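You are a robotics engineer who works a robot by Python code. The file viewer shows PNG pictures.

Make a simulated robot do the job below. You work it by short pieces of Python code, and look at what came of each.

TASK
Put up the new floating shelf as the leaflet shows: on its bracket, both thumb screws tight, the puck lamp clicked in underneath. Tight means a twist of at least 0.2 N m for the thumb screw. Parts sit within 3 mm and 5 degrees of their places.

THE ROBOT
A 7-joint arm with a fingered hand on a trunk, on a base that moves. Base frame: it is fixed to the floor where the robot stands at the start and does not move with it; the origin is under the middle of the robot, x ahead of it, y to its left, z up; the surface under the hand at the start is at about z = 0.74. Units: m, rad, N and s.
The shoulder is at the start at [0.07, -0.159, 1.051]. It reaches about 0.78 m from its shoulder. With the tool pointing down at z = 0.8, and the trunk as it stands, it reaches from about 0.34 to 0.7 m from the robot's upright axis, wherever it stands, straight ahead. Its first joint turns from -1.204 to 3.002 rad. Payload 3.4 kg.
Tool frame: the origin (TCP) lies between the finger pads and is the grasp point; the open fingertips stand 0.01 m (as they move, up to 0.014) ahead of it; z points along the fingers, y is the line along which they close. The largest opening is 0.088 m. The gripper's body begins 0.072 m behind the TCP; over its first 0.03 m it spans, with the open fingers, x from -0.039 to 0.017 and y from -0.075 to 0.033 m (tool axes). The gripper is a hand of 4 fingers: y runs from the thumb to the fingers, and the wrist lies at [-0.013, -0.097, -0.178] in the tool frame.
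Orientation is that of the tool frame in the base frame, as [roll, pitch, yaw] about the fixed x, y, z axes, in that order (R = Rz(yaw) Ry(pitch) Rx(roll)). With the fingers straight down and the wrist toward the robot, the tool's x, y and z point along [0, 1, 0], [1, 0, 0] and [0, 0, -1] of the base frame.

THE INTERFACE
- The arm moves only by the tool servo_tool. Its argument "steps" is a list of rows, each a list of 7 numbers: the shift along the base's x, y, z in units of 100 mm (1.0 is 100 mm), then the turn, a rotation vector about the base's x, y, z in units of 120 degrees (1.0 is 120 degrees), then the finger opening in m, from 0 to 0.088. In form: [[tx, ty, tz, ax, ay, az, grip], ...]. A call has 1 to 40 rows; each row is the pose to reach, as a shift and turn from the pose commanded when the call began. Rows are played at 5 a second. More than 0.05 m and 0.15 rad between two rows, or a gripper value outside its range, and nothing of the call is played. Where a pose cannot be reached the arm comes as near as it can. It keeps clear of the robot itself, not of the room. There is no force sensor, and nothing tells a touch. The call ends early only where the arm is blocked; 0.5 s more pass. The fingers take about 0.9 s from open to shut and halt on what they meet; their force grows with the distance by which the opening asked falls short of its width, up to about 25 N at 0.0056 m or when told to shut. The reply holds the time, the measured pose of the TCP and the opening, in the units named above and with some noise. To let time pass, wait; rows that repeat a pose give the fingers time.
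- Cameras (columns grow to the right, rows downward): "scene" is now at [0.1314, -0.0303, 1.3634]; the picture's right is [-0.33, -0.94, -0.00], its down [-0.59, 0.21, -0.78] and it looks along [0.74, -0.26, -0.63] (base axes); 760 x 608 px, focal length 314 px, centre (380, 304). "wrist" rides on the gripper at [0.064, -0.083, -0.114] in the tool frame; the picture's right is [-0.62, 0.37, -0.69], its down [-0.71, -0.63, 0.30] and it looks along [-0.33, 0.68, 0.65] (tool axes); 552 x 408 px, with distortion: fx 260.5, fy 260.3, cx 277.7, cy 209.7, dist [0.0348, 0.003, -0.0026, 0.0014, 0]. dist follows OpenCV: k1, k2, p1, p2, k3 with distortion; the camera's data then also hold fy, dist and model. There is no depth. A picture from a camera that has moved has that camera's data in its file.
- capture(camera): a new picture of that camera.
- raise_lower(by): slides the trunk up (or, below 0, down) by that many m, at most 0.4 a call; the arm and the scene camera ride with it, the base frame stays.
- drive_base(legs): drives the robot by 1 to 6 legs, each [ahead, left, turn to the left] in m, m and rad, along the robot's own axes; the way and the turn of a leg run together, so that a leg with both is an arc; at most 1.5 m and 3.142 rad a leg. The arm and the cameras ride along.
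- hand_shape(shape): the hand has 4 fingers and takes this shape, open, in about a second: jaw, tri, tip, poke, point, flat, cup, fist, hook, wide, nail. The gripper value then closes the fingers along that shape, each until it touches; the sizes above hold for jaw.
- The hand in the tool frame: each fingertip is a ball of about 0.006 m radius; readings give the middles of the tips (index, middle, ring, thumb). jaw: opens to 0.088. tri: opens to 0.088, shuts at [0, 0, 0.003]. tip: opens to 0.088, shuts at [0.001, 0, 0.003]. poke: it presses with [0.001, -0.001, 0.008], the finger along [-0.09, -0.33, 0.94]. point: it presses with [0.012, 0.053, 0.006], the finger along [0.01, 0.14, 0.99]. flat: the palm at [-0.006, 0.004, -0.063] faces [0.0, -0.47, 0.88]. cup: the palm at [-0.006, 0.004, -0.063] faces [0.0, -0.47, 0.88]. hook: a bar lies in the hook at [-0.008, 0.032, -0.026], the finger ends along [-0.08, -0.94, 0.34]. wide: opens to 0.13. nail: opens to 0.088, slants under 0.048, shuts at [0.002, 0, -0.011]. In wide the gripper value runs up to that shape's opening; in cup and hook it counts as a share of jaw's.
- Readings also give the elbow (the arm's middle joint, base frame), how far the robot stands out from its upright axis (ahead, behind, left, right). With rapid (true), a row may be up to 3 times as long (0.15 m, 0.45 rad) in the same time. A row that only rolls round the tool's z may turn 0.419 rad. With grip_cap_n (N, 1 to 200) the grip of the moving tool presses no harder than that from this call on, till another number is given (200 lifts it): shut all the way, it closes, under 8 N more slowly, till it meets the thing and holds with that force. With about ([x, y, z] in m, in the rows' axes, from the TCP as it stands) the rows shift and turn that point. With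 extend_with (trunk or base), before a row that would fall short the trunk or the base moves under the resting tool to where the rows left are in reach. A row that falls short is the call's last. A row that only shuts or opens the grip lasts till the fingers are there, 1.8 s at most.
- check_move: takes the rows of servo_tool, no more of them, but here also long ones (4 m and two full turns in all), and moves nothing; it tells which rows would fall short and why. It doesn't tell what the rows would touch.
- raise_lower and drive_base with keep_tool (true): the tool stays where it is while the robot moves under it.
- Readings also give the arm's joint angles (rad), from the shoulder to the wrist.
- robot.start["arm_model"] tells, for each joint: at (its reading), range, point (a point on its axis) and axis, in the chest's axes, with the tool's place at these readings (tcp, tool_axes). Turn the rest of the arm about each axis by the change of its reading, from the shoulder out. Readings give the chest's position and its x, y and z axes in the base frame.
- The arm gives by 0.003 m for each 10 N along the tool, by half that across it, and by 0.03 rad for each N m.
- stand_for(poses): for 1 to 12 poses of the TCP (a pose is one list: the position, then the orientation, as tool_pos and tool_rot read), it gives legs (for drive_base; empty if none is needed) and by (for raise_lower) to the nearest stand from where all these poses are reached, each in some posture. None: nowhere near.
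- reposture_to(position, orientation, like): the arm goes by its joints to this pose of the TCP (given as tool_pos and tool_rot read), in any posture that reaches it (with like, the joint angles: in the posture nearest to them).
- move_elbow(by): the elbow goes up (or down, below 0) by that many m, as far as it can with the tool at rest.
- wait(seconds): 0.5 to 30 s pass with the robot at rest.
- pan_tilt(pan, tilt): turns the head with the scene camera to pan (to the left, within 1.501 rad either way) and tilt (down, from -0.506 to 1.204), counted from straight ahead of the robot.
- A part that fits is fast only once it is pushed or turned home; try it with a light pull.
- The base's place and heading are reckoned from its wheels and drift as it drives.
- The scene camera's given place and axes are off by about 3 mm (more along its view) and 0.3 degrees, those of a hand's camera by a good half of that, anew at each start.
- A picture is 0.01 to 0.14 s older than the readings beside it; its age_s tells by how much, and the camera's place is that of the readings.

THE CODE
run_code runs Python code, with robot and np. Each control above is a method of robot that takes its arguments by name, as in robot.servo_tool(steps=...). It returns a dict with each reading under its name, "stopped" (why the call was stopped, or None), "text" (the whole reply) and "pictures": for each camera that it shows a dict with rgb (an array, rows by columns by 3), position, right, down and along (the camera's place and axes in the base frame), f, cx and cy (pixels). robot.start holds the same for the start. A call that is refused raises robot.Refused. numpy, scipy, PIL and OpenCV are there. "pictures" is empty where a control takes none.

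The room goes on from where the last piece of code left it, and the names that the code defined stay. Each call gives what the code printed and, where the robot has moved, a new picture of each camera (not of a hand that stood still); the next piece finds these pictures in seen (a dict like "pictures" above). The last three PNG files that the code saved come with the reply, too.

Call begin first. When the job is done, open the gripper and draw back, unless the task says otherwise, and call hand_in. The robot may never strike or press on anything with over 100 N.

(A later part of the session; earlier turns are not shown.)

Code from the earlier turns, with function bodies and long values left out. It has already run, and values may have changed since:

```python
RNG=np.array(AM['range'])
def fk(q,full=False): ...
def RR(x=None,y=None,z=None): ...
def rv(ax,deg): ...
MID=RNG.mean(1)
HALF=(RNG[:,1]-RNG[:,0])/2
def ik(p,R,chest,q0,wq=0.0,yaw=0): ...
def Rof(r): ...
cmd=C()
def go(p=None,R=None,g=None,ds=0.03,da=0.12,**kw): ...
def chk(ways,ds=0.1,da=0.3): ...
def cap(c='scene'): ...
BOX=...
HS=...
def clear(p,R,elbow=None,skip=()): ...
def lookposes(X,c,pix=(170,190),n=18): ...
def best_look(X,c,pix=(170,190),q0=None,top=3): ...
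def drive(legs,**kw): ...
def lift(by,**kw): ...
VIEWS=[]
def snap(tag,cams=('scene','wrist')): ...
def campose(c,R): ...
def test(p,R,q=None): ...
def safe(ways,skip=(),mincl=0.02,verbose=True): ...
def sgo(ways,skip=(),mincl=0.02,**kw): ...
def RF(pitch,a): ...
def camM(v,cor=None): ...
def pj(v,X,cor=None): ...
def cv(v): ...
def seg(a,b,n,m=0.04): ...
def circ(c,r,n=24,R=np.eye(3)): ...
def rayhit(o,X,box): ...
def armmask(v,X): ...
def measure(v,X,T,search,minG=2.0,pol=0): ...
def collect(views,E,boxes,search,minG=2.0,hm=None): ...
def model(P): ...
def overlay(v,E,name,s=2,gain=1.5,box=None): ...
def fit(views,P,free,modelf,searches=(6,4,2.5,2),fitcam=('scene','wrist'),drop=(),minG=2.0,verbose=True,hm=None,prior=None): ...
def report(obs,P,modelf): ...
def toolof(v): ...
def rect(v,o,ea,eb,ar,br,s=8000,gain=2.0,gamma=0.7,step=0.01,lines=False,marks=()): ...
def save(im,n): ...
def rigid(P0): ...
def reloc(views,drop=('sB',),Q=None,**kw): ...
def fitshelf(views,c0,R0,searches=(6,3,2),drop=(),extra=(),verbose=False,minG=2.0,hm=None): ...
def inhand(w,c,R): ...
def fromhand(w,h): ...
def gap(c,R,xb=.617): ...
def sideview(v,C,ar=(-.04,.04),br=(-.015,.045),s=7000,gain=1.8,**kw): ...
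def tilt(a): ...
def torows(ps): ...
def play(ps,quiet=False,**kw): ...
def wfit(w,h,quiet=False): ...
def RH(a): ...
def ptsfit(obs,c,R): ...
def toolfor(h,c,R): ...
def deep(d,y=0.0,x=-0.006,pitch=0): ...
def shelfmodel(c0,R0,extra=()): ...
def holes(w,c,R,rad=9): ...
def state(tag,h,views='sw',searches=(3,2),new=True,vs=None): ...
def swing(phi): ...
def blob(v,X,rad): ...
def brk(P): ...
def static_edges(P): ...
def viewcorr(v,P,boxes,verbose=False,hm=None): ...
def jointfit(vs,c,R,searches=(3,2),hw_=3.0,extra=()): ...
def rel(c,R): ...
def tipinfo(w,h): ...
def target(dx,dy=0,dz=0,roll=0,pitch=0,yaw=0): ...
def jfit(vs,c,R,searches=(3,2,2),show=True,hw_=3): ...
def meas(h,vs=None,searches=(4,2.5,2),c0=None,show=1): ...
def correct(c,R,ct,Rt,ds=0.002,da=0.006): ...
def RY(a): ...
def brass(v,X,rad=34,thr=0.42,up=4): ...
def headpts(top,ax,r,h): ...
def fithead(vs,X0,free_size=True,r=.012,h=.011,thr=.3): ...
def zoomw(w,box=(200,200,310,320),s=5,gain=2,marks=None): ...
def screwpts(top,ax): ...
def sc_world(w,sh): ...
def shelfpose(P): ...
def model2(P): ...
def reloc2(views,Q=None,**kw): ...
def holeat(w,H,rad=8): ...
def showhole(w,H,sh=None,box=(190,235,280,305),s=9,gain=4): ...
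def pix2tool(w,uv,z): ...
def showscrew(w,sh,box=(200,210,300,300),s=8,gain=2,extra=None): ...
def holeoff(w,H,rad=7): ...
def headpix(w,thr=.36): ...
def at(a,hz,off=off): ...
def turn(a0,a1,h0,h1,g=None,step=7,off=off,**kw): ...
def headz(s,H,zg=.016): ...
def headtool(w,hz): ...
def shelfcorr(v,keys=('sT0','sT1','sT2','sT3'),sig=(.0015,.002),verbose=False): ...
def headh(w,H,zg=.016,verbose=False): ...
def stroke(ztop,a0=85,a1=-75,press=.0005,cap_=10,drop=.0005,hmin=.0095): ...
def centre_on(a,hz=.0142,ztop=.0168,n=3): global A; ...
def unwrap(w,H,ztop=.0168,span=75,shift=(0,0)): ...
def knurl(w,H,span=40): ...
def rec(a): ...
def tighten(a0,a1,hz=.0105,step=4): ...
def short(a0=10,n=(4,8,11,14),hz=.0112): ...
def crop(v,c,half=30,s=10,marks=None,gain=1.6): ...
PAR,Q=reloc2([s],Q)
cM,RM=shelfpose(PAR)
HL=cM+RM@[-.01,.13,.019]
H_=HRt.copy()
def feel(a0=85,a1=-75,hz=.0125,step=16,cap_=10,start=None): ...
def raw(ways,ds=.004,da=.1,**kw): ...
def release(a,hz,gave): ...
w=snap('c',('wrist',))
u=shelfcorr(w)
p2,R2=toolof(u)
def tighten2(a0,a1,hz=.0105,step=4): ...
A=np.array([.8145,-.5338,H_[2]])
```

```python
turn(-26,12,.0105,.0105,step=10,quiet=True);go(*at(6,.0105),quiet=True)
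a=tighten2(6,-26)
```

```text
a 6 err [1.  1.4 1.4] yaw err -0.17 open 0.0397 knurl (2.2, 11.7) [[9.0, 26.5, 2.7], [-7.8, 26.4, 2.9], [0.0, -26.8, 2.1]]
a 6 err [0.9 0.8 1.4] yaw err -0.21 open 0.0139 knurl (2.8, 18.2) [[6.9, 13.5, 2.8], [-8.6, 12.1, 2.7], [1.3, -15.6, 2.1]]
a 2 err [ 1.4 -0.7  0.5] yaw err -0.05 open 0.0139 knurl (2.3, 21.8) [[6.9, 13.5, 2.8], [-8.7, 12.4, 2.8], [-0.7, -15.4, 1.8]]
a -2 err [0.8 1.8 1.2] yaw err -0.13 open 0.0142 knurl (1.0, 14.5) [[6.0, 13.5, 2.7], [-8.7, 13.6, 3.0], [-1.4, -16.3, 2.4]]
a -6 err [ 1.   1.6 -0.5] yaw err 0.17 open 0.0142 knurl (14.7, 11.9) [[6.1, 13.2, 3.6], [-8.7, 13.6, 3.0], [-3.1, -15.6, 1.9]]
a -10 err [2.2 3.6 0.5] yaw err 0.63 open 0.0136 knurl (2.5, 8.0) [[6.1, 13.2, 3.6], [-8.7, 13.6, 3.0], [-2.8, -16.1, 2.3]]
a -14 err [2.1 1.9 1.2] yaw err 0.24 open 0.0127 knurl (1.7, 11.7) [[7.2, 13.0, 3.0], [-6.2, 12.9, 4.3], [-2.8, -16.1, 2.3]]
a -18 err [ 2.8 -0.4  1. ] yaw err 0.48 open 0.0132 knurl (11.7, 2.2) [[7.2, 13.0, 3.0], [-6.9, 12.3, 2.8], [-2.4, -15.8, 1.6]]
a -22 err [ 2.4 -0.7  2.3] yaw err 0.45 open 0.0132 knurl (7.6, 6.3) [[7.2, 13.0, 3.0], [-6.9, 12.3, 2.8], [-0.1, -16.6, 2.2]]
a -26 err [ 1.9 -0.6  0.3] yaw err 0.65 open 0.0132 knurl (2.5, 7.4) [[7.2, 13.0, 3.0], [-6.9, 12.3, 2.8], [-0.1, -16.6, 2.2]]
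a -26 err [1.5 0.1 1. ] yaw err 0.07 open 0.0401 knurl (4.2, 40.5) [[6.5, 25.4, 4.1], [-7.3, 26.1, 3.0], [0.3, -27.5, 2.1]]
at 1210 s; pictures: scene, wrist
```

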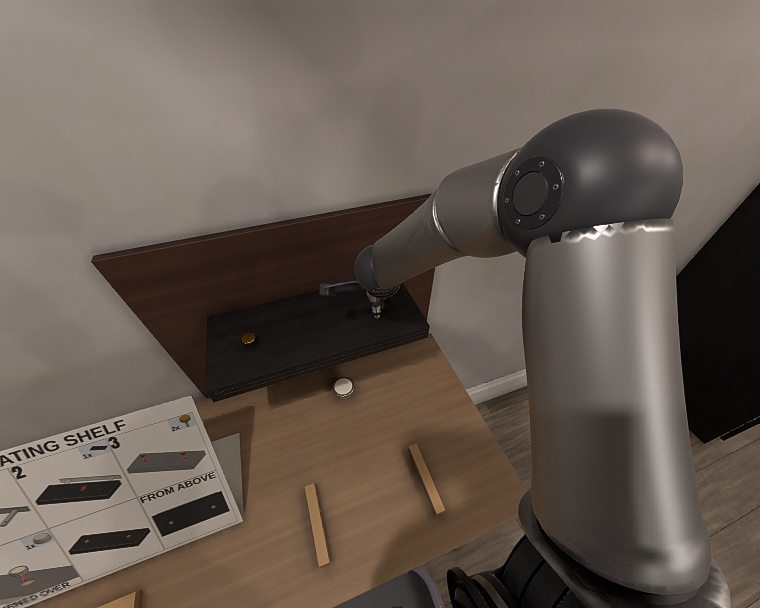

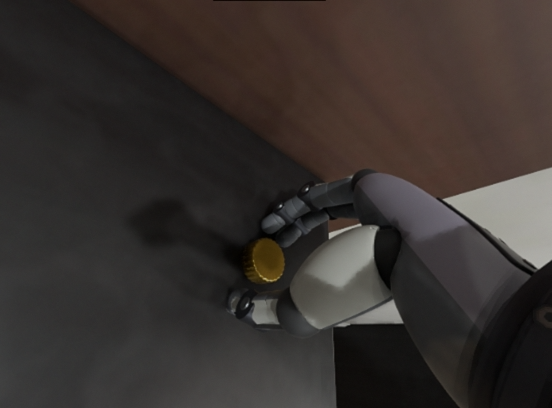

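```python
go(*at(-26,.04),ds=.006,quiet=True);go(*at(10,.075),ds=.015)
AR_,HR_=A.copy(),H_.copy()
for a in (10,-26): q=test(HL+[0,0,.0105],RY(a))
print(safe([(HL+[0,0,.075],RY(10),.04),(HL+[0,0,.0105],RY(10),.04),(HL+[0,0,.0105],RY(-26),.04)],skip=('shelf',)))
```

```text
t 1213.8 pos [0.815, -0.5336, 1.1051] err mm [1.1 0.3 1.5] deg [-0.11 -0.05 -0.13] open 0.0401 q [2.585, 0.628, 0.387, 1.799, -1.243, -0.524, 0.627]
test [ 0.814 -0.274  1.039] [ 2.05  0.15  0.97  1.55 -1.74 -0.85  1.36] e0.000 m0.55 (-0.008, 'shelf')
test [ 0.814 -0.274  1.039] [ 1.98 -0.02  1.05  1.36 -1.7  -1.29  1.84] e0.000 m0.38 (-0.008, 'shelf')
safe? True (0.029, 'panel') margin 0.39 e 0.000 [ 1.97 -0.01  1.06  1.36 -1.71 -1.3   1.84] 
True
at 1214 s; pictures: scene, wrist
```

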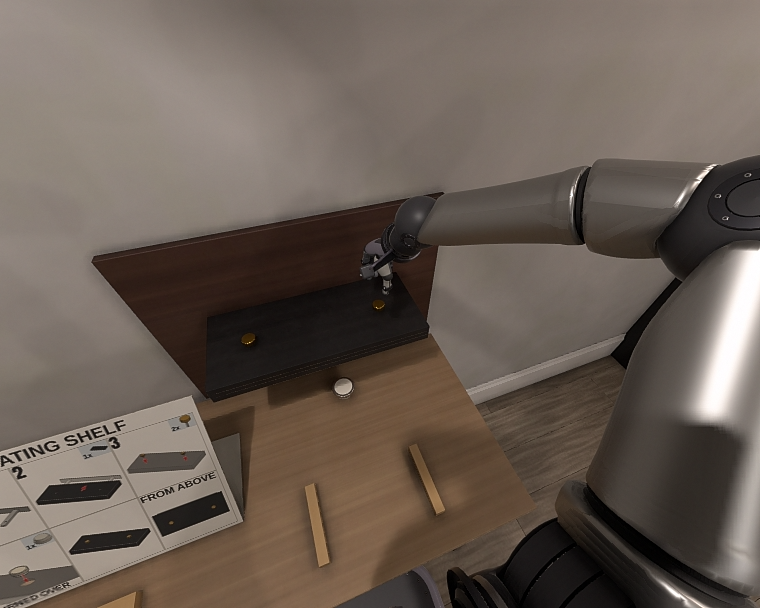

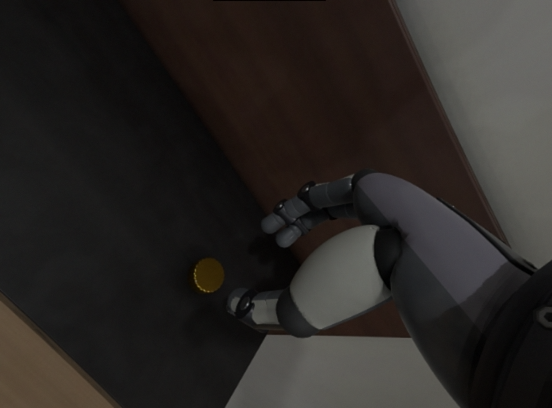

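```python
H_=HL.copy();A=HL+(AR_-HR_)
go(*at(10,.075),g=.04);go(*at(10,.028),ds=.008,quiet=True)
w=snap('c',('wrist',));u=shelfcorr(w,verbose=True);p2,R2=toolof(u);ht=headtool(u,p2[2]-H_[2]-.0168);print(headh(w,H_,.017)*1000,ht*1000,p2-H_,toolof(w)[0]-cmd.p)
```

```text
t 1216.1 pos [0.8135, -0.273, 1.1048] err mm [1.1 0.9 1.2] deg [-0.23 -0.01 -0.19] open 0.04 q [2.428, -0.051, 0.675, 1.532, -1.138, -0.613, 1.122]
[('sT0', 19), ('sT2', 40), ('sT3', 48)] [ 0.1 -0.7 -0.8] [-0.04  0.05 -0.06] med 0.06
[16.4808 -0.0761] [ 0.2064 -0.224 ] [-0.0002  0.0004  0.0285] [0.0014 0.0009 0.0013]
at 1218 s; pictures: scene, wrist
```

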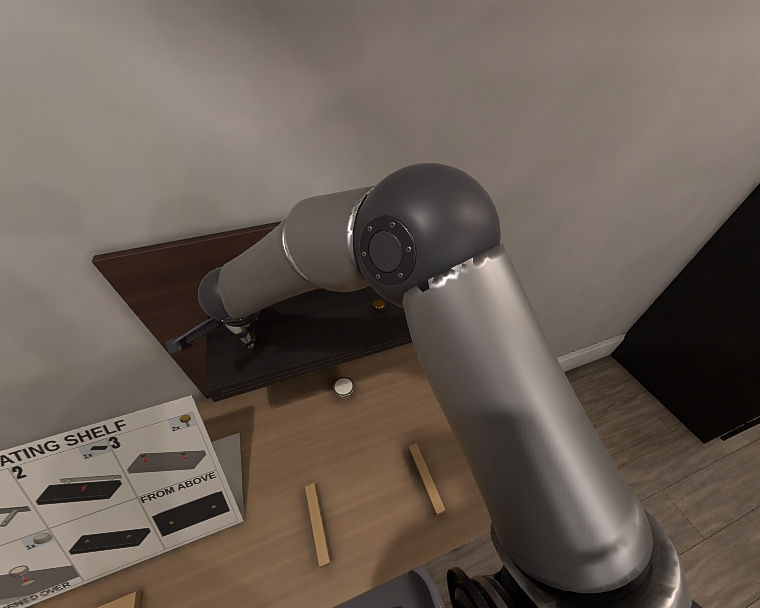

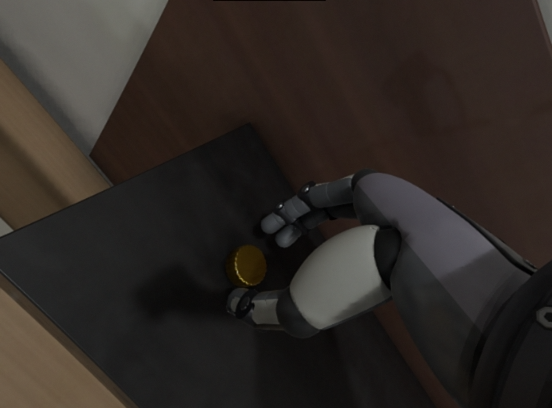

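```python
A=A+np.array([.0005,.0002,0])
go(*at(14,.0105),ds=.004,quiet=True);go(*at(10,.0105),quiet=True)
a=tighten2(10,-26)
```

```text
a 10 err [-0.4  1.   1.5] yaw err -0.06 open 0.04 knurl (2.8, 30.2) [[6.5, 25.4, 4.1], [-7.3, 26.1, 3.0], [0.3, -27.5, 2.1]]
a 10 err [-0.5  1.1  1.2] yaw err -0.06 open 0.0167 knurl (2.2, 15.3) [[7.9, 14.2, 2.9], [-8.5, 15.1, 3.3], [0.3, -15.5, 2.1]]
a 6 err [0.3 1.6 1.5] yaw err -0.03 open 0.0151 knurl (1.1, 16.6) [[6.5, 12.1, 1.8], [-4.7, 14.4, 3.0], [0.3, -15.5, 2.1]]
a 2 err [0.5 1.3 2.3] yaw err 0.29 open 0.0149 knurl (13.8, 10.3) [[8.7, 12.3, 2.6], [-8.0, 13.8, 2.7], [-0.7, -15.4, 2.6]]
a -2 err [0.7 2.3 1.5] yaw err 0.11 open 0.0139 knurl (14.6, 5.8) [[8.7, 12.3, 2.6], [-8.3, 13.3, 3.1], [-0.7, -15.4, 2.6]]
a -6 err [0.9 1.9 1.9] yaw err 0.40 open 0.0139 knurl (5.8, 5.7) [[8.7, 12.3, 2.6], [-8.3, 13.3, 3.1], [-2.7, -15.3, 2.1]]
a -10 err [0.6 1.4 2.1] yaw err 0.28 open 0.0139 knurl (3.0, 10.5) [[8.7, 12.3, 2.6], [-7.8, 13.9, 3.3], [-2.7, -15.3, 2.1]]
a -14 err [ 7.1 -7.2  2.2] yaw err -0.28 open 0.0035 knurl (1.2, 10.6) [[3.1, 9.5, 3.0], [-8.1, 2.9, 0.9], [11.3, 9.7, -5.7]]
grip gave
t 1235.1 None [0.8243, -0.2813, 1.0439] err [ 5.  -1.5  1.5] 0.0035 [0.0126, 0.0048, -0.002] [0.2612, -0.3592, 1.2131]
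t 1236.6 None [0.8188, -0.2813, 1.0678] err [-0.5 -1.5  0.4] 0.0047 [0.0005, -0.0089, 0.004] [0.2581, -0.3588, 1.2113]
t 1237.5 None [0.8213, -0.2807, 1.0713] err [ 2.  -0.9  0.9] 0.0379 [-0.0004, -0.026, 0.0021] [0.2581, -0.3599, 1.2125]
t 1237.7 None [0.8213, -0.2807, 1.0714] err [ 2.  -0.9  1. ] 0.0391 [-0.0003, -0.0266, 0.0011] [0.258, -0.3599, 1.2125]
a -14 err [ 1.7 -0.3  1.6] yaw err 0.03 open 0.0391 knurl (6.1, 33.3) [[6.9, 24.9, 2.9], [-6.9, 26.1, 3.3], [-0.3, -26.6, 1.1]]
at 1242 s; pictures: scene, wrist
```

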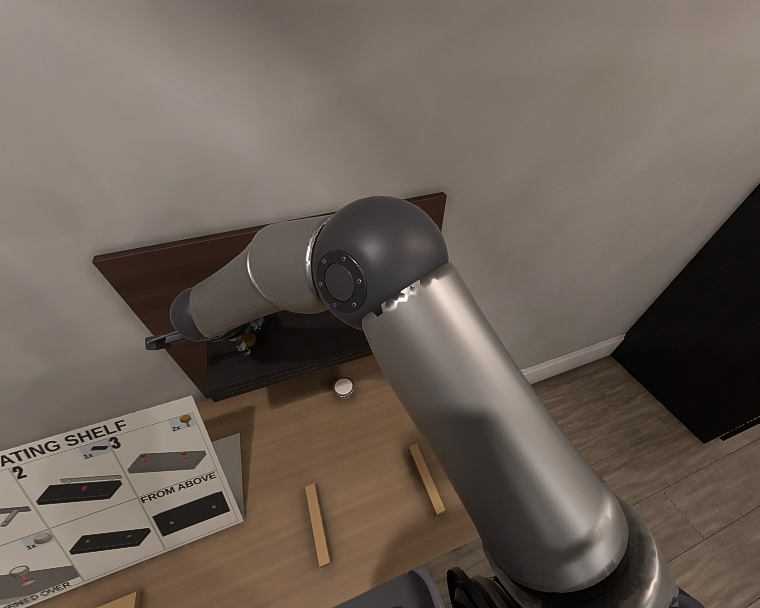

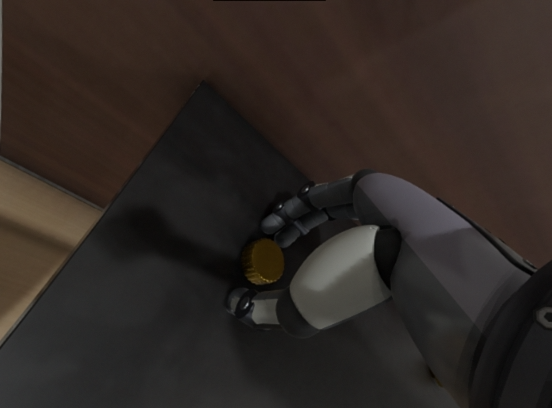

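```python
def kview(a=10,hz=.0105):
    go(*at(a+4,hz),g=.04,quiet=True);go(*at(a,hz),quiet=True);w=snap('k',('wrist',));return knurl(w,H_,25)
turn(-14,10,.0105,.0105,step=8,quiet=True)
print('before',kview())
A=A+np.array([0.0005,.0004,0])
a=tighten2(10,-10)
turn(a,10,.0105,.0105,step=8,quiet=True);print('after',kview())
```

```text
before (1.1, 26.2)
a 10 err [0.9 0.6 1.1] yaw err -0.16 open 0.0391 knurl (1.1, 24.8) [[6.9, 24.9, 2.9], [-6.9, 26.1, 3.3], [-0.3, -26.6, 1.1]]
a 10 err [ 1.7 -0.9 -0.2] yaw err -0.15 open 0.017 knurl (13.2, 8.2) [[6.8, 15.5, 2.8], [-6.5, 13.5, 2.7], [0.4, -15.8, 2.1]]
a 6 err [ 1.5 -0.7  1.4] yaw err -0.20 open 0.0157 knurl (2.2, 15.0) [[8.1, 13.5, 2.6], [-6.2, 14.0, 2.7], [0.4, -15.8, 2.1]]
a 2 err [-0.2  0.2  1.5] yaw err 0.08 open 0.0152 knurl (0.3, 18.3) [[7.8, 12.6, 3.3], [-9.8, 12.8, 3.7], [-0.5, -15.4, 1.6]]
a -2 err [1.7 0.6 0.8] yaw err 0.41 open 0.015 knurl (13.8, 14.8) [[7.8, 12.6, 3.3], [-9.4, 13.4, 3.1], [-1.7, -14.5, 1.1]]
a -6 err [1.  1.  1.2] yaw err 0.33 open 0.0154 knurl (14.5, 14.9) [[7.8, 12.6, 3.3], [-9.4, 13.4, 3.1], [-3.1, -14.3, 2.1]]
a -10 err [1.3 0.  0.1] yaw err 0.28 open 0.0145 knurl (11.2, 9.1) [[6.1, 13.3, 3.7], [-8.0, 13.2, 3.0], [-3.0, -16.0, 1.5]]
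a -10 err [ 1.6 -0.3  0.1] yaw err -0.05 open 0.0396 knurl (2.0, 42.4) [[6.8, 26.7, 2.4], [-6.6, 25.4, 3.0], [-0.3, -26.9, 2.2]]
after (0.9, 29.1)
at 1262 s; pictures: scene, wrist
```

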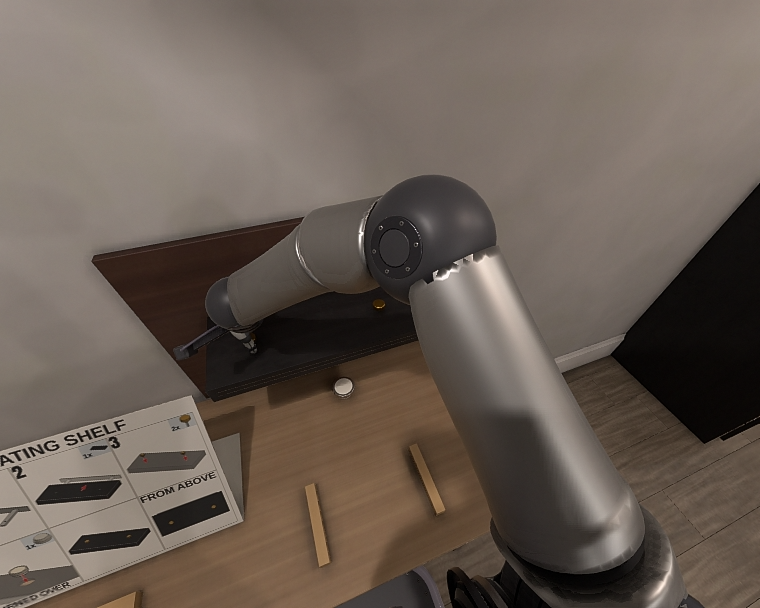

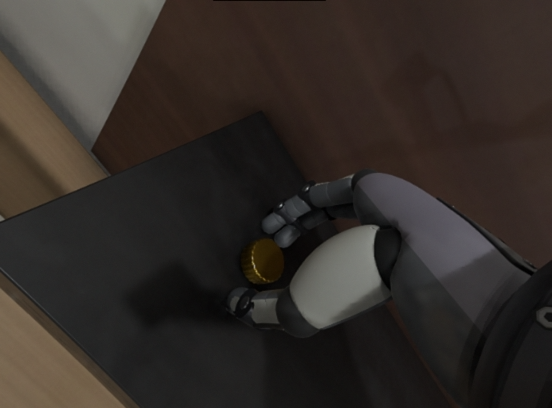

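```python
a=tighten2(10,-26)
turn(a,10,.0105,.0105,step=8,quiet=True);print('after',kview())
go(*at(10,.04),ds=.006,quiet=True);go(*at(10,.09),ds=.015)
```

```text
a 10 err [ 1.2 -1.2  0.9] yaw err -0.12 open 0.0396 knurl (0.6, 27.5) [[6.8, 26.7, 2.4], [-6.6, 25.4, 3.0], [-0.3, -26.9, 2.2]]
a 10 err [0.6 0.1 1.1] yaw err -0.07 open 0.0168 knurl (1.8, 3.9) [[8.4, 14.5, 2.9], [-6.5, 14.1, 3.2], [0.4, -16.1, 2.2]]
a 6 err [-0.4  0.3  1.6] yaw err 0.02 open 0.0165 knurl (1.1, 13.8) [[8.4, 11.9, 3.3], [-6.5, 14.1, 3.2], [0.5, -16.3, 1.8]]
a 2 err [ 1.3 -0.6  0.8] yaw err 0.23 open 0.0153 knurl (12.1, 15.9) [[8.4, 11.9, 3.3], [-8.5, 13.4, 2.8], [-1.0, -16.1, 1.9]]
a -2 err [0.6 0.9 0.7] yaw err 0.35 open 0.0154 knurl (13.1, 15.9) [[6.1, 13.0, 2.8], [-8.5, 13.4, 2.8], [-1.9, -15.7, 2.1]]
a -6 err [-0.5 -1.   1.5] yaw err -0.05 open 0.0146 knurl (13.6, 14.7) [[9.2, 11.8, 2.7], [-8.5, 13.4, 2.8], [-2.4, -14.5, 2.6]]
a -10 err [ 0.3 -0.9  0.3] yaw err 0.17 open 0.0145 knurl (11.8, 9.9) [[10.3, 12.1, 3.1], [-8.0, 14.2, 3.3], [-1.2, -14.7, 2.0]]
a -14 err [ 0.  -5.2  1.9] yaw err -0.12 open 0.0124 knurl (14.4, 8.3) [[9.9, 14.2, 2.9], [-7.8, 7.2, 1.3], [3.1, -16.1, 2.3]]
a -18 err [-1.5 -6.4 -0.2] yaw err -0.05 open 0.0129 knurl (11.3, 5.2) [[5.4, 15.6, 2.4], [-8.2, 5.4, 1.0], [2.1, -13.9, 1.5]]
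a -22 err [-2.3 -6.5  0.5] yaw err -0.26 open 0.0128 knurl (12.6, 3.7) [[5.4, 15.6, 2.4], [-8.4, 6.5, 3.0], [1.2, -14.6, 2.0]]
a -26 err [-2.5 -5.8  1.8] yaw err -0.09 open 0.0129 knurl (11.9, 7.0) [[5.4, 15.6, 2.4], [-8.3, 7.5, 2.6], [-1.9, -14.1, 1.8]]
a -26 err [ 0.4 -0.9  2.5] yaw err -0.01 open 0.0397 knurl (14.0, 48.4) [[6.7, 25.4, 4.9], [-7.4, 26.3, 3.1], [0.3, -26.4, 1.7]]
after (13.6, 26.0)
t 1289.2 pos [0.8136, -0.2738, 1.1187] err mm [ 0.2 -0.5  0.1] deg [-0.19  0.12 -0.19] open 0.0394 q [2.36, 0.052, 0.817, 1.517, -1.278, -0.75, 1.141]
at 1289 s; pictures: scene, wrist
```

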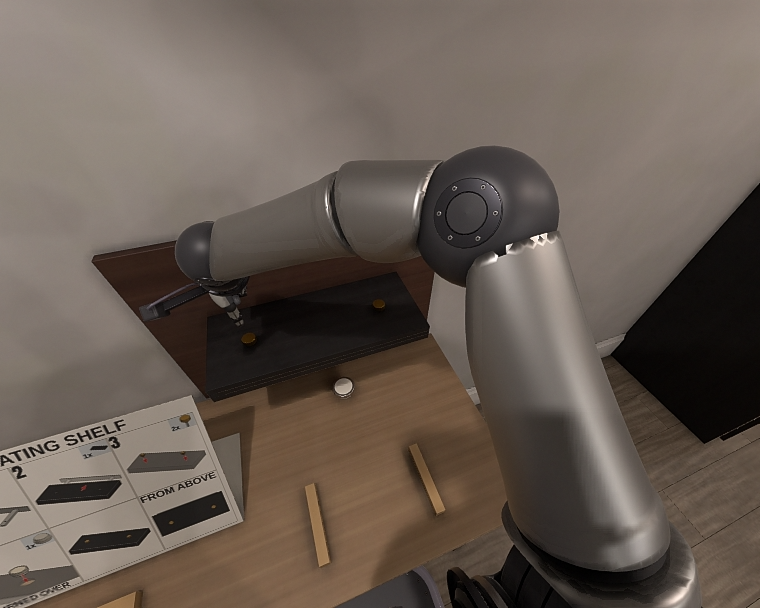

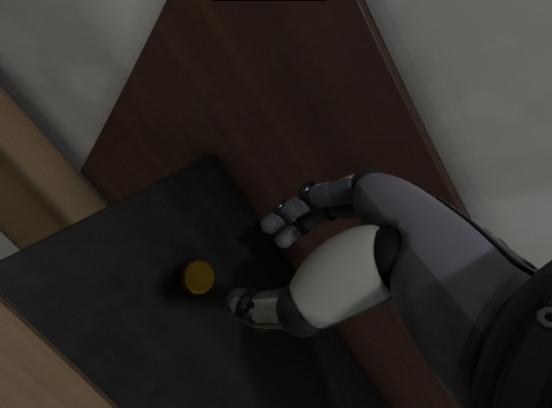

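```python
import time
BOX['shelf']=([.733,-.617,.990],[.92,-.19,1.03]);BOX['batL']=([.47,-.32,.74],[.62,-.285,.765]);BOX['batR']=([.47,-.565,.74],[.62,-.53,.765]);BOX['leaf']=([.595,-.168,.74],[.77,.28,.86]);BOX['leaf2']=([.63,-.168,.86],[.77,.28,1.03])
RH=RR(x=[0,0,1],z=[1,0,0]);RHb=RR(x=[0,0,-1],z=[1,0,0])
def Rpick(case,th,psi): return rv([0,0,1],psi)@rv([0,1,0],th)@(RH if case==0 else RHb)
def Rins(case,th,psi): return rv([0,0,1],psi)@rv([1,0,0],180)@rv([0,1,0],th)@(RH if case==0 else RHb)
def clear2(p,R,pts,skip=('lamp',),first=2):
    c=(np.array(p)+HS[:,:3]@R.T)[first:];rad=HS[first:,3];w=pts[5];el=pts[3];sh=pts[1]
    c=np.vstack([c,[w+(el-w)*s for s in (.15,.3,.45,.6,.8,1)],[el+(sh-el)*s for s in (.3,.6)]]);rad=np.r_[rad,[.04,.04,.045,.05,.055,.065],[.065,.065]]
    best=(9,None,None)
    for k,(lo,hi) in BOX.items():
        if k in skip: continue
        d=(np.linalg.norm(np.maximum(0,np.maximum(np.array(lo)-c,c-np.array(hi))),axis=1)-rad)
        if d.min()<best[0]: best=(round(float(d.min()),3),k,int(d.argmin())+first)
    return best
REC=cM+RM@[-.01,0,-.019];LP=np.array([.8176,-.4335,.758]);print(REC)
q=np.array(cmd.last['joint angles']);T,pts=fk(q,True);print(pts.round(3),RNG)
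t0=time.time()
for case in (0,1):
  for th in (45,65,90):
    for psi in (-60,-30,0,30,60):
        best=None
        for chest in ([.15,-.25,.95],[.15,-.40,.95]):
            R=Rins(case,th,psi);p=REC-[0,0,.008];rs=np.random.RandomState(1)
            for i in range(4):
                q,e,pts=ik(p,R,np.array(chest),MID+HALF*rs.uniform(-.7,.7,7))
                if e>.01: continue
                m=(HALF-abs(q-MID)).min();c=clear2(p,R,pts,first=3);sc=min(m/10,c[0])
                if best is None or sc>best[0]: best=(sc,round(m,2),c,chest,q.round(2),pts[3].round(2))
        print(case,th,psi,best and best[1:])
print(time.time()-t0)
```

```text
[ 0.8147 -0.4043  0.9906]
[[ 0.07  -0.091  0.   ]
 [ 0.07  -0.158  0.   ]
 [ 0.129 -0.162  0.06 ]
 [ 0.281 -0.151  0.186]
 [ 0.352 -0.086  0.168]
 [ 0.461  0.058  0.085]
 [ 0.493  0.064  0.041]] [[-1.1519  2.9671]
 [-0.4014  2.5656]
 [-2.5656  2.5656]
 [ 0.0349  2.5133]
 [-2.8623  2.8623]
 [-2.0071  2.0071]
 [-3.002   3.002 ]]
0 45 -60 (np.float64(0.65), (0.021, 'shelf', 3), [0.15, -0.25, 0.95], array([ 1.23,  0.6 ,  1.79,  1.5 ,  2.21, -1.19, -0.26]), array([ 0.45, -0.54,  0.87]))
0 45 -30 (np.float64(0.88), (0.021, 'shelf', 3), [0.15, -0.25, 0.95], array([ 1.46,  0.85,  1.46,  1.61,  1.99, -0.91,  0.43]), array([ 0.42, -0.6 ,  0.92]))
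0 45 0 (np.float64(1.05), (0.021, 'shelf', 3), [0.15, -0.25, 0.95], array([ 1.61,  0.88,  1.23,  1.38,  1.32, -0.95,  1.42]), array([ 0.42, -0.61,  0.95]))
0 45 30 (np.float64(0.54), (0.021, 'shelf', 3), [0.15, -0.25, 0.95], array([ 1.53,  0.64,  1.26,  0.74,  0.89, -1.46,  2.22]), array([ 0.46, -0.55,  0.93]))
0 45 60 None
0 65 -60 (np.float64(0.84), (0.03, 'shelf', 3), [0.15, -0.25, 0.95], array([ 1.28,  0.62,  1.63,  1.33,  1.88, -1.17, -0.12]), array([ 0.45, -0.55,  0.88]))
0 65 -30 (np.float64(0.92), (0.03, 'shelf', 3), [0.15, -0.25, 0.95], array([ 1.4 ,  0.74,  1.43,  1.31,  1.55, -1.09,  0.61]), array([ 0.44, -0.58,  0.91]))
0 65 0 (np.float64(0.72), (0.03, 'shelf', 3), [0.15, -0.25, 0.95], array([ 1.41,  0.67,  1.4 ,  0.98,  1.11, -1.29,  1.41]), array([ 0.45, -0.56,  0.91]))
0 65 30 None
0 65 60 None
0 90 -60 (np.float64(0.79), (0.023, 'table', 6), [0.15, -0.25, 0.95], array([ 1.33,  0.59,  1.49,  1.02,  1.47, -1.21,  0.07]), array([ 0.46, -0.54,  0.89]))
0 90 -30 (np.float64(0.59), (0.023, 'table', 6), [0.15, -0.25, 0.95], array([ 1.33,  0.47,  1.48,  0.65,  1.12, -1.42,  0.82]), array([ 0.47, -0.51,  0.89]))
0 90 0 None
0 90 30 None
0 90 60 None
1 45 -60 None
1 45 -30 (np.float64(0.2), (0.018, 'shelf', 7), [0.15, -0.25, 0.95], array([ 1.3 , -0.05,  1.94,  0.44,  2.09, -1.81, -2.66]), array([ 0.49, -0.37,  0.89]))
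1 45 0 (np.float64(0.38), (0.021, 'shelf', 3), [0.15, -0.25, 0.95], array([ 1.18,  0.41,  1.88,  1.24,  2.15, -1.58, -2.62]), array([ 0.47, -0.49,  0.86]))
1 45 30 (np.float64(0.62), (0.021, 'shelf', 3), [0.15, -0.25, 0.95], array([ 1.29,  0.7 ,  1.65,  1.5 ,  2.24, -1.26, -2.22]), array([ 0.44, -0.57,  0.89]))
1 45 60 (np.float64(0.95), (0.021, 'shelf', 3), [0.15, -0.25, 0.95], array([ 1.44,  0.84,  1.43,  1.45,  1.91, -0.92, -1.51]), array([ 0.42, -0.6 ,  0.92]))
1 65 -60 None
1 65 -30 None
1 65 0 (np.float64(0.36), (0.03, 'shelf', 3), [0.15, -0.25, 0.95], array([ 1.21,  0.16,  1.9 ,  0.7 ,  1.9 , -1.64, -2.15]), array([ 0.49, -0.42,  0.86]))
1 65 30 (np.float64(0.62), (0.029, 'batR', 13), [0.15, -0.25, 0.95], array([ 1.18,  0.46,  1.8 ,  1.14,  1.94, -1.39, -1.88]), array([ 0.46, -0.51,  0.86]))
1 65 60 (np.float64(0.84), (0.03, 'shelf', 3), [0.15, -0.25, 0.95], array([ 1.28,  0.65,  1.61,  1.25,  1.85, -1.16, -1.34]), array([ 0.45, -0.55,  0.88]))
1 90 -60 None
1 90 -30 None
1 90 0 None
1 90 30 None
1 90 60 (np.float64(0.6), (0.023, 'table', 6), [0.15, -0.25, 0.95], array([ 1.21,  0.33,  1.77,  0.89,  1.82, -1.41, -1.07]), array([ 0.48, -0.47,  0.86]))
37.45317625999451
at 1289 s; pictures: none, as the robot has not moved
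```

```python
s,w=snap('l0')
SV=[v for v in VIEWS if v['cam']=='scene' and v['tag'] in('r1','l0','s2b','r3')][-4:]
ims=[]
for v in SV:
    p=np.array(v['r']['tool_pos']);Rt=Rof(v['r']);W=p+Rt@[-.013,-.097,-.178];o,_=camM(v);d=(W-o)/np.linalg.norm(W-o);a=np.cross(d,[0,0,1]);a/=np.linalg.norm(a);b=np.cross(d,a)
    t=np.linspace(0,2*np.pi,36,endpoint=False)[:,None]
    q=np.array(v['r']['joint angles']);T,pts=fk(q,True);pts=pts@np.array(v['r']['chest axes'])+v['r']['chest position']
    ims.append(crop(v,pj(v,W[None])[0],half=70,s=4,gain=1.8,marks=[(pj(v,W+.032*(np.cos(t)*a+np.sin(t)*b)),(0,255,0)),(pj(v,W+.042*(np.cos(t)*a+np.sin(t)*b)),(255,0,0)),(pj(v,pts[4:]),(0,255,255)),(pj(v,W[None]),(255,255,0))]))
    print(v['tag'],W.round(3),((pts[4:]-p)@Rt).round(3).tolist())
save(np.vstack([np.hstack(ims[:2]),np.hstack(ims[2:])]),'a.png')
```

```text
s2b [0.412 0.087 1.006] [[-0.12, -0.149, -0.338], [-0.013, -0.097, -0.179], [-0.013, -0.064, -0.135]]
r1 [ 0.659 -0.609  1.3  ] [[0.012, -0.293, -0.193], [-0.01, -0.096, -0.177], [-0.01, -0.063, -0.133]]
r3 [ 0.796 -0.631  1.262] [[0.135, -0.225, -0.209], [-0.012, -0.095, -0.178], [-0.011, -0.062, -0.134]]
l0 [ 0.721 -0.303  1.297] [[-0.135, -0.231, -0.26], [-0.012, -0.098, -0.178], [-0.012, -0.065, -0.134]]
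at 1290 s; pictures: scene, wrist, a.png
```

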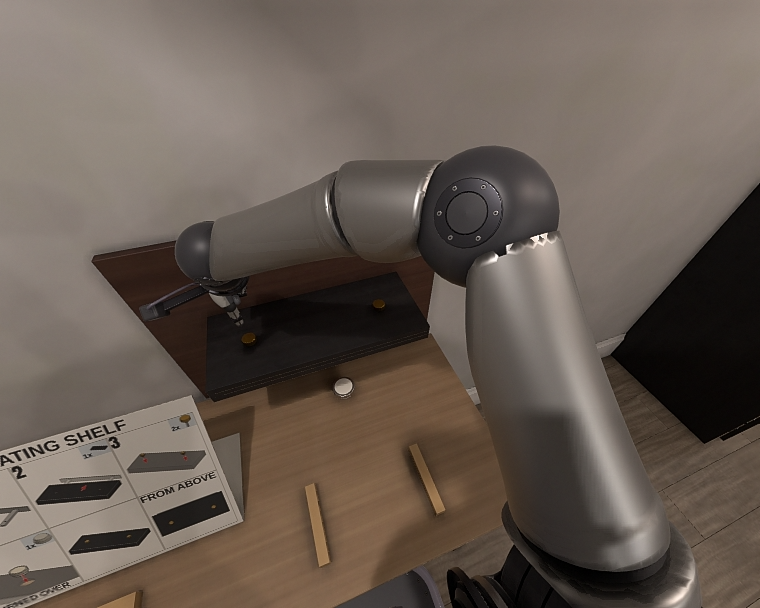

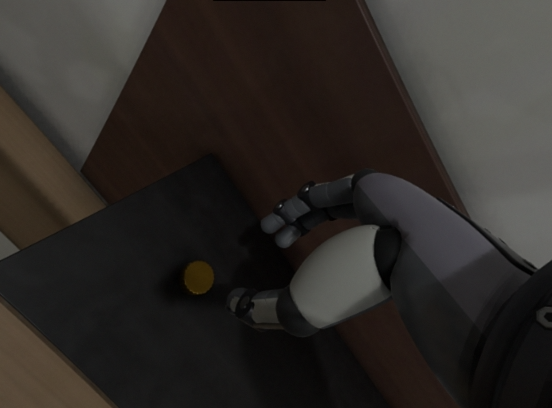

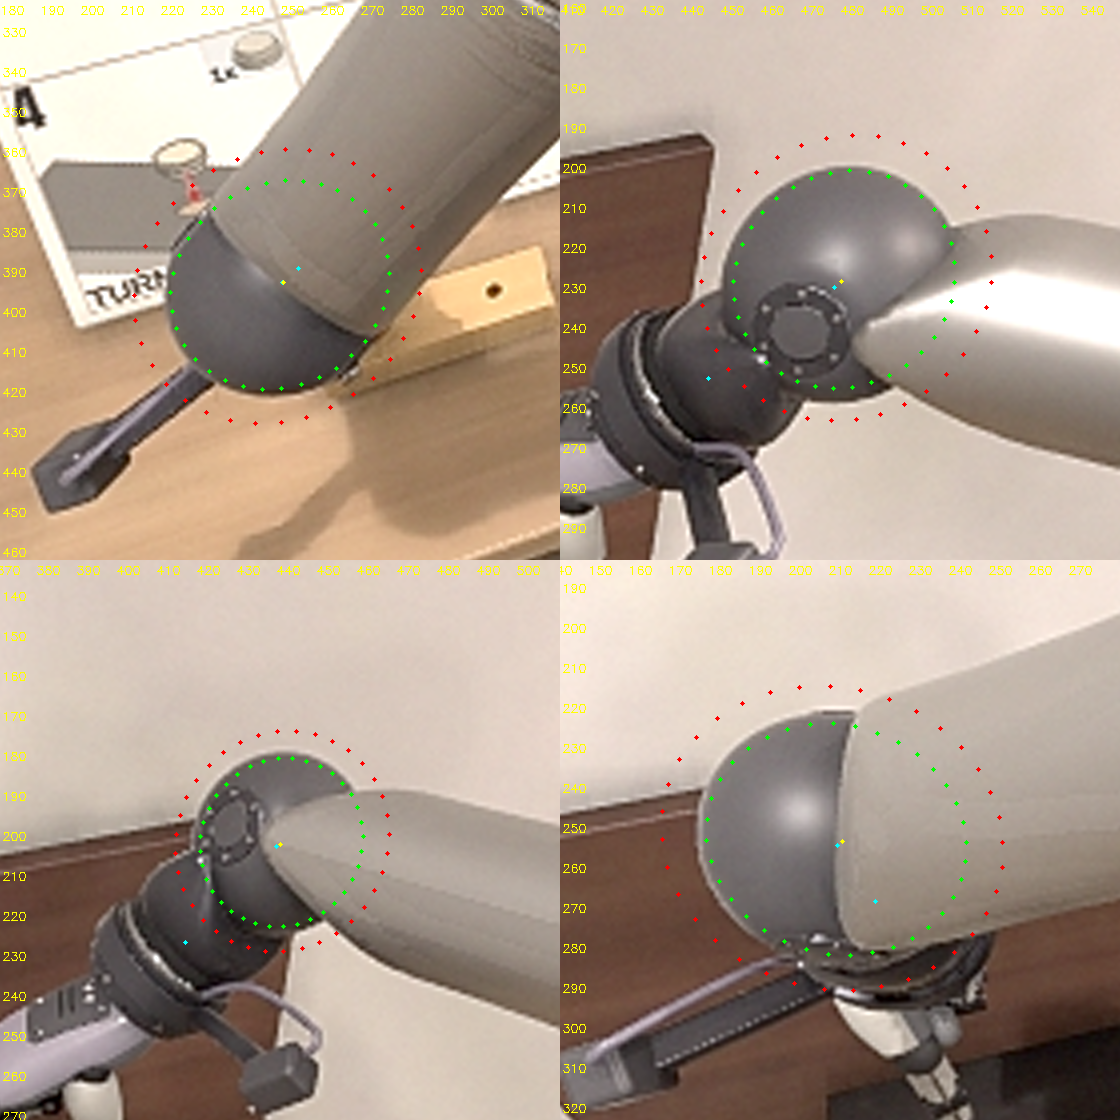

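```python
HS[6,3]=.036
def clear2(p,R,pts,skip=('lamp',),first=2):
    c=(np.array(p)+HS[:,:3]@R.T)[first:];rad=HS[first:,3];w=pts[5];el=pts[3];sh=pts[1]
    c=np.vstack([c,[w+(el-w)*s for s in (.15,.3,.45,.6,.8,1)],[el+(sh-el)*s for s in (.3,.6)]]);rad=np.r_[rad,[.036,.039,.043,.046,.048,.056],[.06,.06]]
    best=(9,None,None)
    for k,(lo,hi) in BOX.items():
        if k in skip: continue
        d=(np.linalg.norm(np.maximum(0,np.maximum(np.array(lo)-c,c-np.array(hi))),axis=1)-rad)
        if d.min()<best[0]: best=(round(float(d.min()),3),k,int(d.argmin())+first)
    return best
TH=80
qI=np.array([1.33,.59,1.49,1.02,1.47,-1.21,.07]);qP=np.array([2.0,.4,1.0,1.4,-1.9,-.9,1.2])
for chest in ([.15,-.25,.95],[.17,-.2,.98],[.19,-.25,1.0],[.19,-.15,1.0],[.19,-.2,1.05],[.19,-.3,.96]):
    chest=np.array(chest);print('chest',chest)
    p=np.array([.8176,-.4335,.7615]);R=Rpick(0,TH,90);q,e,pts=ik(p,R,chest,qP);print('  pick',q.round(2),'e%.3f m%.2f'%(e,(HALF-abs(q-MID)).min()),clear2(p,R,pts,first=4),pts[3].round(2))
    for psi in (-75,-55,-35):
        p=REC-[0,0,.028];R=Rins(0,TH,psi);q,e,pts=ik(p,R,chest,qI);print('  ins',psi,q.round(2),'e%.3f m%.2f'%(e,(HALF-abs(q-MID)).min()),clear2(p,R,pts,first=4),pts[3].round(2),pts[5].round(3))
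```

```text
chest [ 0.15 -0.25  0.95]
  pick [ 1.93  0.63  0.85  1.19 -1.25 -0.59  0.53] e0.000 m1.03 (0.021, 'shelf', 6) [ 0.45 -0.55  1.02]
  ins -75 [ 1.23  0.53  1.62  1.11  1.71 -1.25 -0.29] e0.000 m0.76 (0.014, 'table', 6) [ 0.46 -0.52  0.87] [ 0.71  -0.388  0.79 ]
  ins -55 [ 1.28  0.6   1.52  1.11  1.55 -1.21  0.13] e0.000 m0.80 (0.014, 'table', 6) [ 0.46 -0.54  0.88] [ 0.711 -0.424  0.79 ]
  ins -35 [ 1.31  0.6   1.47  0.98  1.32 -1.26  0.61] e0.000 m0.74 (0.014, 'table', 6) [ 0.46 -0.54  0.88] [ 0.724 -0.459  0.79 ]
chest [ 0.17 -0.2   0.98]
  pick [ 1.91  0.76  0.81  1.25 -1.25 -0.52  0.44] e0.000 m1.06 (0.021, 'shelf', 6) [ 0.45 -0.54  1.03]
  ins -75 [ 1.16  0.66  1.62  1.17  1.66 -1.3  -0.21] e0.000 m0.71 (0.014, 'table', 6) [ 0.46 -0.51  0.89] [ 0.71  -0.388  0.79 ]
  ins -55 [ 1.21  0.71  1.53  1.14  1.48 -1.27  0.21] e0.000 m0.73 (0.014, 'table', 6) [ 0.45 -0.52  0.9 ] [ 0.711 -0.424  0.79 ]
  ins -35 [ 1.23  0.7   1.5   0.99  1.25 -1.34  0.68] e0.000 m0.67 (0.014, 'table', 6) [ 0.46 -0.52  0.9 ] [ 0.724 -0.459  0.79 ]
chest [ 0.19 -0.25  1.  ]
  pick [ 1.99  0.67  0.65  1.42 -1.45 -0.4   0.81] e0.000 m0.97 (0.021, 'shelf', 6) [ 0.48 -0.57  1.07]
  ins -75 [ 1.08  0.6   1.66  1.25  1.63 -1.33 -0.35] e0.000 m0.67 (0.014, 'table', 6) [ 0.48 -0.54  0.89] [ 0.71  -0.388  0.79 ]
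  ins -55 [ 1.14  0.67  1.56  1.25  1.48 -1.29  0.06] e0.000 m0.72 (0.014, 'table', 6) [ 0.47 -0.56  0.9 ] [ 0.711 -0.424  0.79 ]
  ins -35 [ 1.17  0.68  1.52  1.14  1.26 -1.32  0.51] e0.000 m0.68 (0.014, 'table', 6) [ 0.48 -0.56  0.91] [ 0.724 -0.459  0.79 ]
chest [ 0.19 -0.15  1.  ]
  pick [ 1.87  0.89  0.83  1.26 -1.21 -0.5   0.28] e0.000 m1.09 (0.021, 'shelf', 6) [ 0.45 -0.51  1.04]
  ins -75 [ 1.11  0.78  1.61  1.21  1.62 -1.34 -0.12] e0.000 m0.67 (0.014, 'table', 6) [ 0.46 -0.48  0.9 ] [ 0.71  -0.388  0.79 ]
  ins -55 [ 1.15  0.82  1.54  1.15  1.43 -1.33  0.3 ] e0.000 m0.68 (0.014, 'table', 6) [ 0.45 -0.49  0.91] [ 0.711 -0.424  0.79 ]
  ins -35 [ 1.16  0.79  1.54  0.98  1.19 -1.41  0.76] e0.000 m0.59 (0.014, 'table', 6) [ 0.46 -0.49  0.91] [ 0.724 -0.459  0.79 ]
chest [ 0.19 -0.2   1.05]
  pick [ 1.88  0.7   0.59  1.3  -1.21 -0.27  0.5 ] e0.000 m1.09 (0.021, 'shelf', 6) [ 0.48 -0.53  1.1 ]
  ins -75 [ 1.    0.6   1.67  1.07  1.55 -1.4  -0.15] e0.000 m0.61 (0.014, 'table', 6) [ 0.47 -0.49  0.92] [ 0.71  -0.388  0.79 ]
  ins -55 [ 1.04  0.66  1.59  1.04  1.38 -1.38  0.24] e0.000 m0.62 (0.014, 'table', 6) [ 0.47 -0.51  0.93] [ 0.711 -0.424  0.79 ]
  ins -35 [ 1.06  0.64  1.58  0.88  1.16 -1.46  0.69] e0.000 m0.55 (0.014, 'table', 6) [ 0.47 -0.5   0.93] [ 0.724 -0.459  0.79 ]
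chest [ 0.19 -0.3   0.96]
  pick [ 2.02  0.63  0.78  1.47 -1.56 -0.55  0.96] e0.000 m0.94 (0.021, 'shelf', 6) [ 0.48 -0.61  1.05]
  ins -75 [ 1.14  0.53  1.67  1.32  1.7  -1.29 -0.51] e0.000 m0.72 (0.014, 'table', 6) [ 0.49 -0.57  0.86] [ 0.71  -0.388  0.79 ]
  ins -55 [ 1.22  0.62  1.56  1.34  1.58 -1.22 -0.1 ] e0.000 m0.78 (0.014, 'table', 6) [ 0.49 -0.6   0.88] [ 0.711 -0.424  0.79 ]
  ins -35 [ 1.27  0.65  1.49  1.27  1.36 -1.23  0.36] e0.000 m0.78 (0.014, 'table', 6) [ 0.49 -0.6   0.89] [ 0.724 -0.459  0.79 ]
at 1290 s; pictures: none, as the robot has not moved
```

```python
r=sgo([(np.array([.70,-.40,1.13]),RY(5),.04),(np.array([.65,-.57,1.13]),RY(0),.085)])
r=drive([[-0.068,0.14,0]])
r=lift(-0.21)
s,w=snap('l1');PAR,Q=reloc2([s],Q)
cM,RM=shelfpose(PAR);REC=cM+RM@[-.01,0,-.019];print(cM,REC,PAR['lx'],PAR['ly'],PAR['lz'],cmd.last['chest position'])
```

```text
safe? True (0.058, 'panel') margin 0.08 e 0.000 [ 2.09  1.52  1.45  2.43 -1.76 -1.41  0.92] 
t 1293.4 pos [0.6488, -0.572, 1.1309] err mm [-1.2 -2.   0.9] deg [-0.29  0.03 -0.1 ] open 0.0812 q [2.752, 1.503, 0.782, 2.435, -1.747, -1.384, 0.935]
stopped: None | time=1295.0 | tool_pos=[0.5814, -0.4316, 1.1299] | tool_rot=[-3.14, 0.003, 1.569] | opening=0.0812 | joint angles=[2.752, 1.504, 0.78, 2.435, -1.747, -1.384, 0.932] | elbow=[0.2954, -0.6509, 1.2394] | robot x, y, heading=[0.1914, -0.219, 0.001] | trunk travel left (down, up)=[-0.836, 0.004]
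stopped: None | time=1298.3 | tool_pos=[0.5814, -0.4297, 0.9211] | tool_rot=[-3.141, 0.005, 1.569] | opening=0.0812 | joint angles=[2.787, 1.497, 0.749, 2.431, -1.742, -1.382, 0.934] | elbow=[0.2962, -0.6551, 1.0343] | robot x, y, heading=[0.1913, -0.2188, 0.001] | trunk travel left (down, up)=[-0.626, 0.214]
search 6 n 293 med|r| 0.174
search 4 n 297 med|r| 0.161
search 2.5 n 293 med|r| 0.126
{'dx': (0.0024, 0.0001), 'dy': (-0.0109, 0.0001), 'dz': (-0.0009, 0.0001), 'dpsi': (-0.009, 0.0004)}
[ 0.8253 -0.4023  1.0091] [ 0.8153 -0.4023  0.9901] 0.8181567896622908 -0.431531583813188 0.7628605767664901 [0.1892, -0.2174, 1.0031]
at 1299 s; pictures: scene, wrist
```

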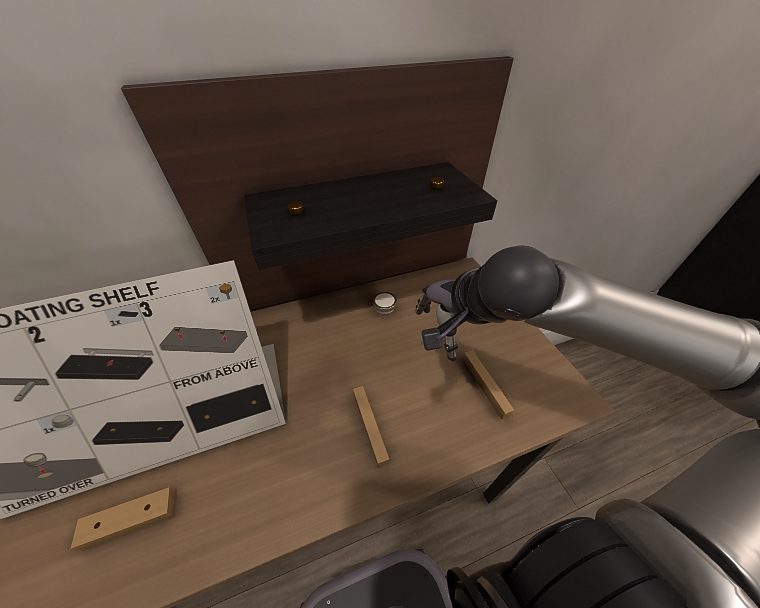

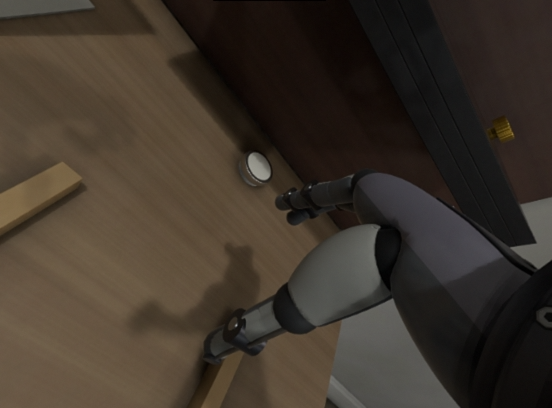

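```python
RP=Rpick(0,TH,90);print(RP.round(3))
LP=np.array([PAR['lx'],PAR['ly'],PAR['lz']])
r=sgo([(np.array([.66,LP[1],.83]),RP,.086),(np.array([.73,LP[1],.80]),RP,.086)],mincl=.01)
s,wl1=snap('l2');print(cmd.last['elbow'],cmd.last['fingertips'])
r=sgo([(np.array([.775,LP[1],.785]),RP,.086)],mincl=.01,skip=('lamp',),ds=.01)
s,wl2=snap('l3');print(cmd.last['elbow'])
def lampm(C,n=(0,0,1),k=36):
    """C: centre of lens face; n: from spigot to lens"""
    n=np.array(n,float);n/=np.linalg.norm(n);a=np.cross(n,[1,0.01,0]);a/=np.linalg.norm(a);b=np.cross(n,a);t=np.linspace(0,2*np.pi,k,endpoint=False)[:,None];c=np.cos(t)*a+np.sin(t)*b
    return dict(top=C+.029*c,rimb=C-.013*n+.029*c,spb=C-.0245*n+.025*c,lens=C+.0233*c)
save(np.hstack([crop(v,pj(v,LP[None]-[0,0,.01])[0],half=50,s=7,gain=1.8,marks=[(pj(v,np.vstack(list(lampm(LP).values()))),(0,255,0))]) for v in (wl1,wl2)]),'a.png')
```

```text
[[ 0.     1.     0.   ]
 [ 0.985 -0.     0.174]
 [ 0.174  0.    -0.985]]
safe? True (0.02, 'lamp') margin 0.15 e 0.000 [ 1.91  1.17  1.06  1.86 -1.87 -0.76  0.89] 
t 1302.0 pos [0.7275, -0.4316, 0.7995] err mm [-2.5 -0.1 -0.5] deg [-0.09  0.03  0.02] open 0.0863 q [2.189, 1.082, 0.705, 1.871, -1.817, -0.627, 0.969]
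[0.3945, -0.6149, 1.0745] [[0.0076, 0.0479, 0.0033], [-0.0065, 0.049, 0.0029], [-0.0212, -0.0061, -0.0467], [-0.0001, -0.0487, 0.0018]]
safe? True (0.026, 'table') margin 0.87 e 0.000 [ 2.    0.96  0.83  1.64 -1.7  -0.58  0.85] 
t 1304.1 pos [0.773, -0.4308, 0.7849] err mm [-2.   0.7 -0.1] deg [-0.09  0.03  0.13] open 0.0863 q [2.065, 0.929, 0.737, 1.649, -1.672, -0.532, 0.866]
[0.4328, -0.5863, 1.072]
at 1305 s; pictures: scene, wrist, a.png
```

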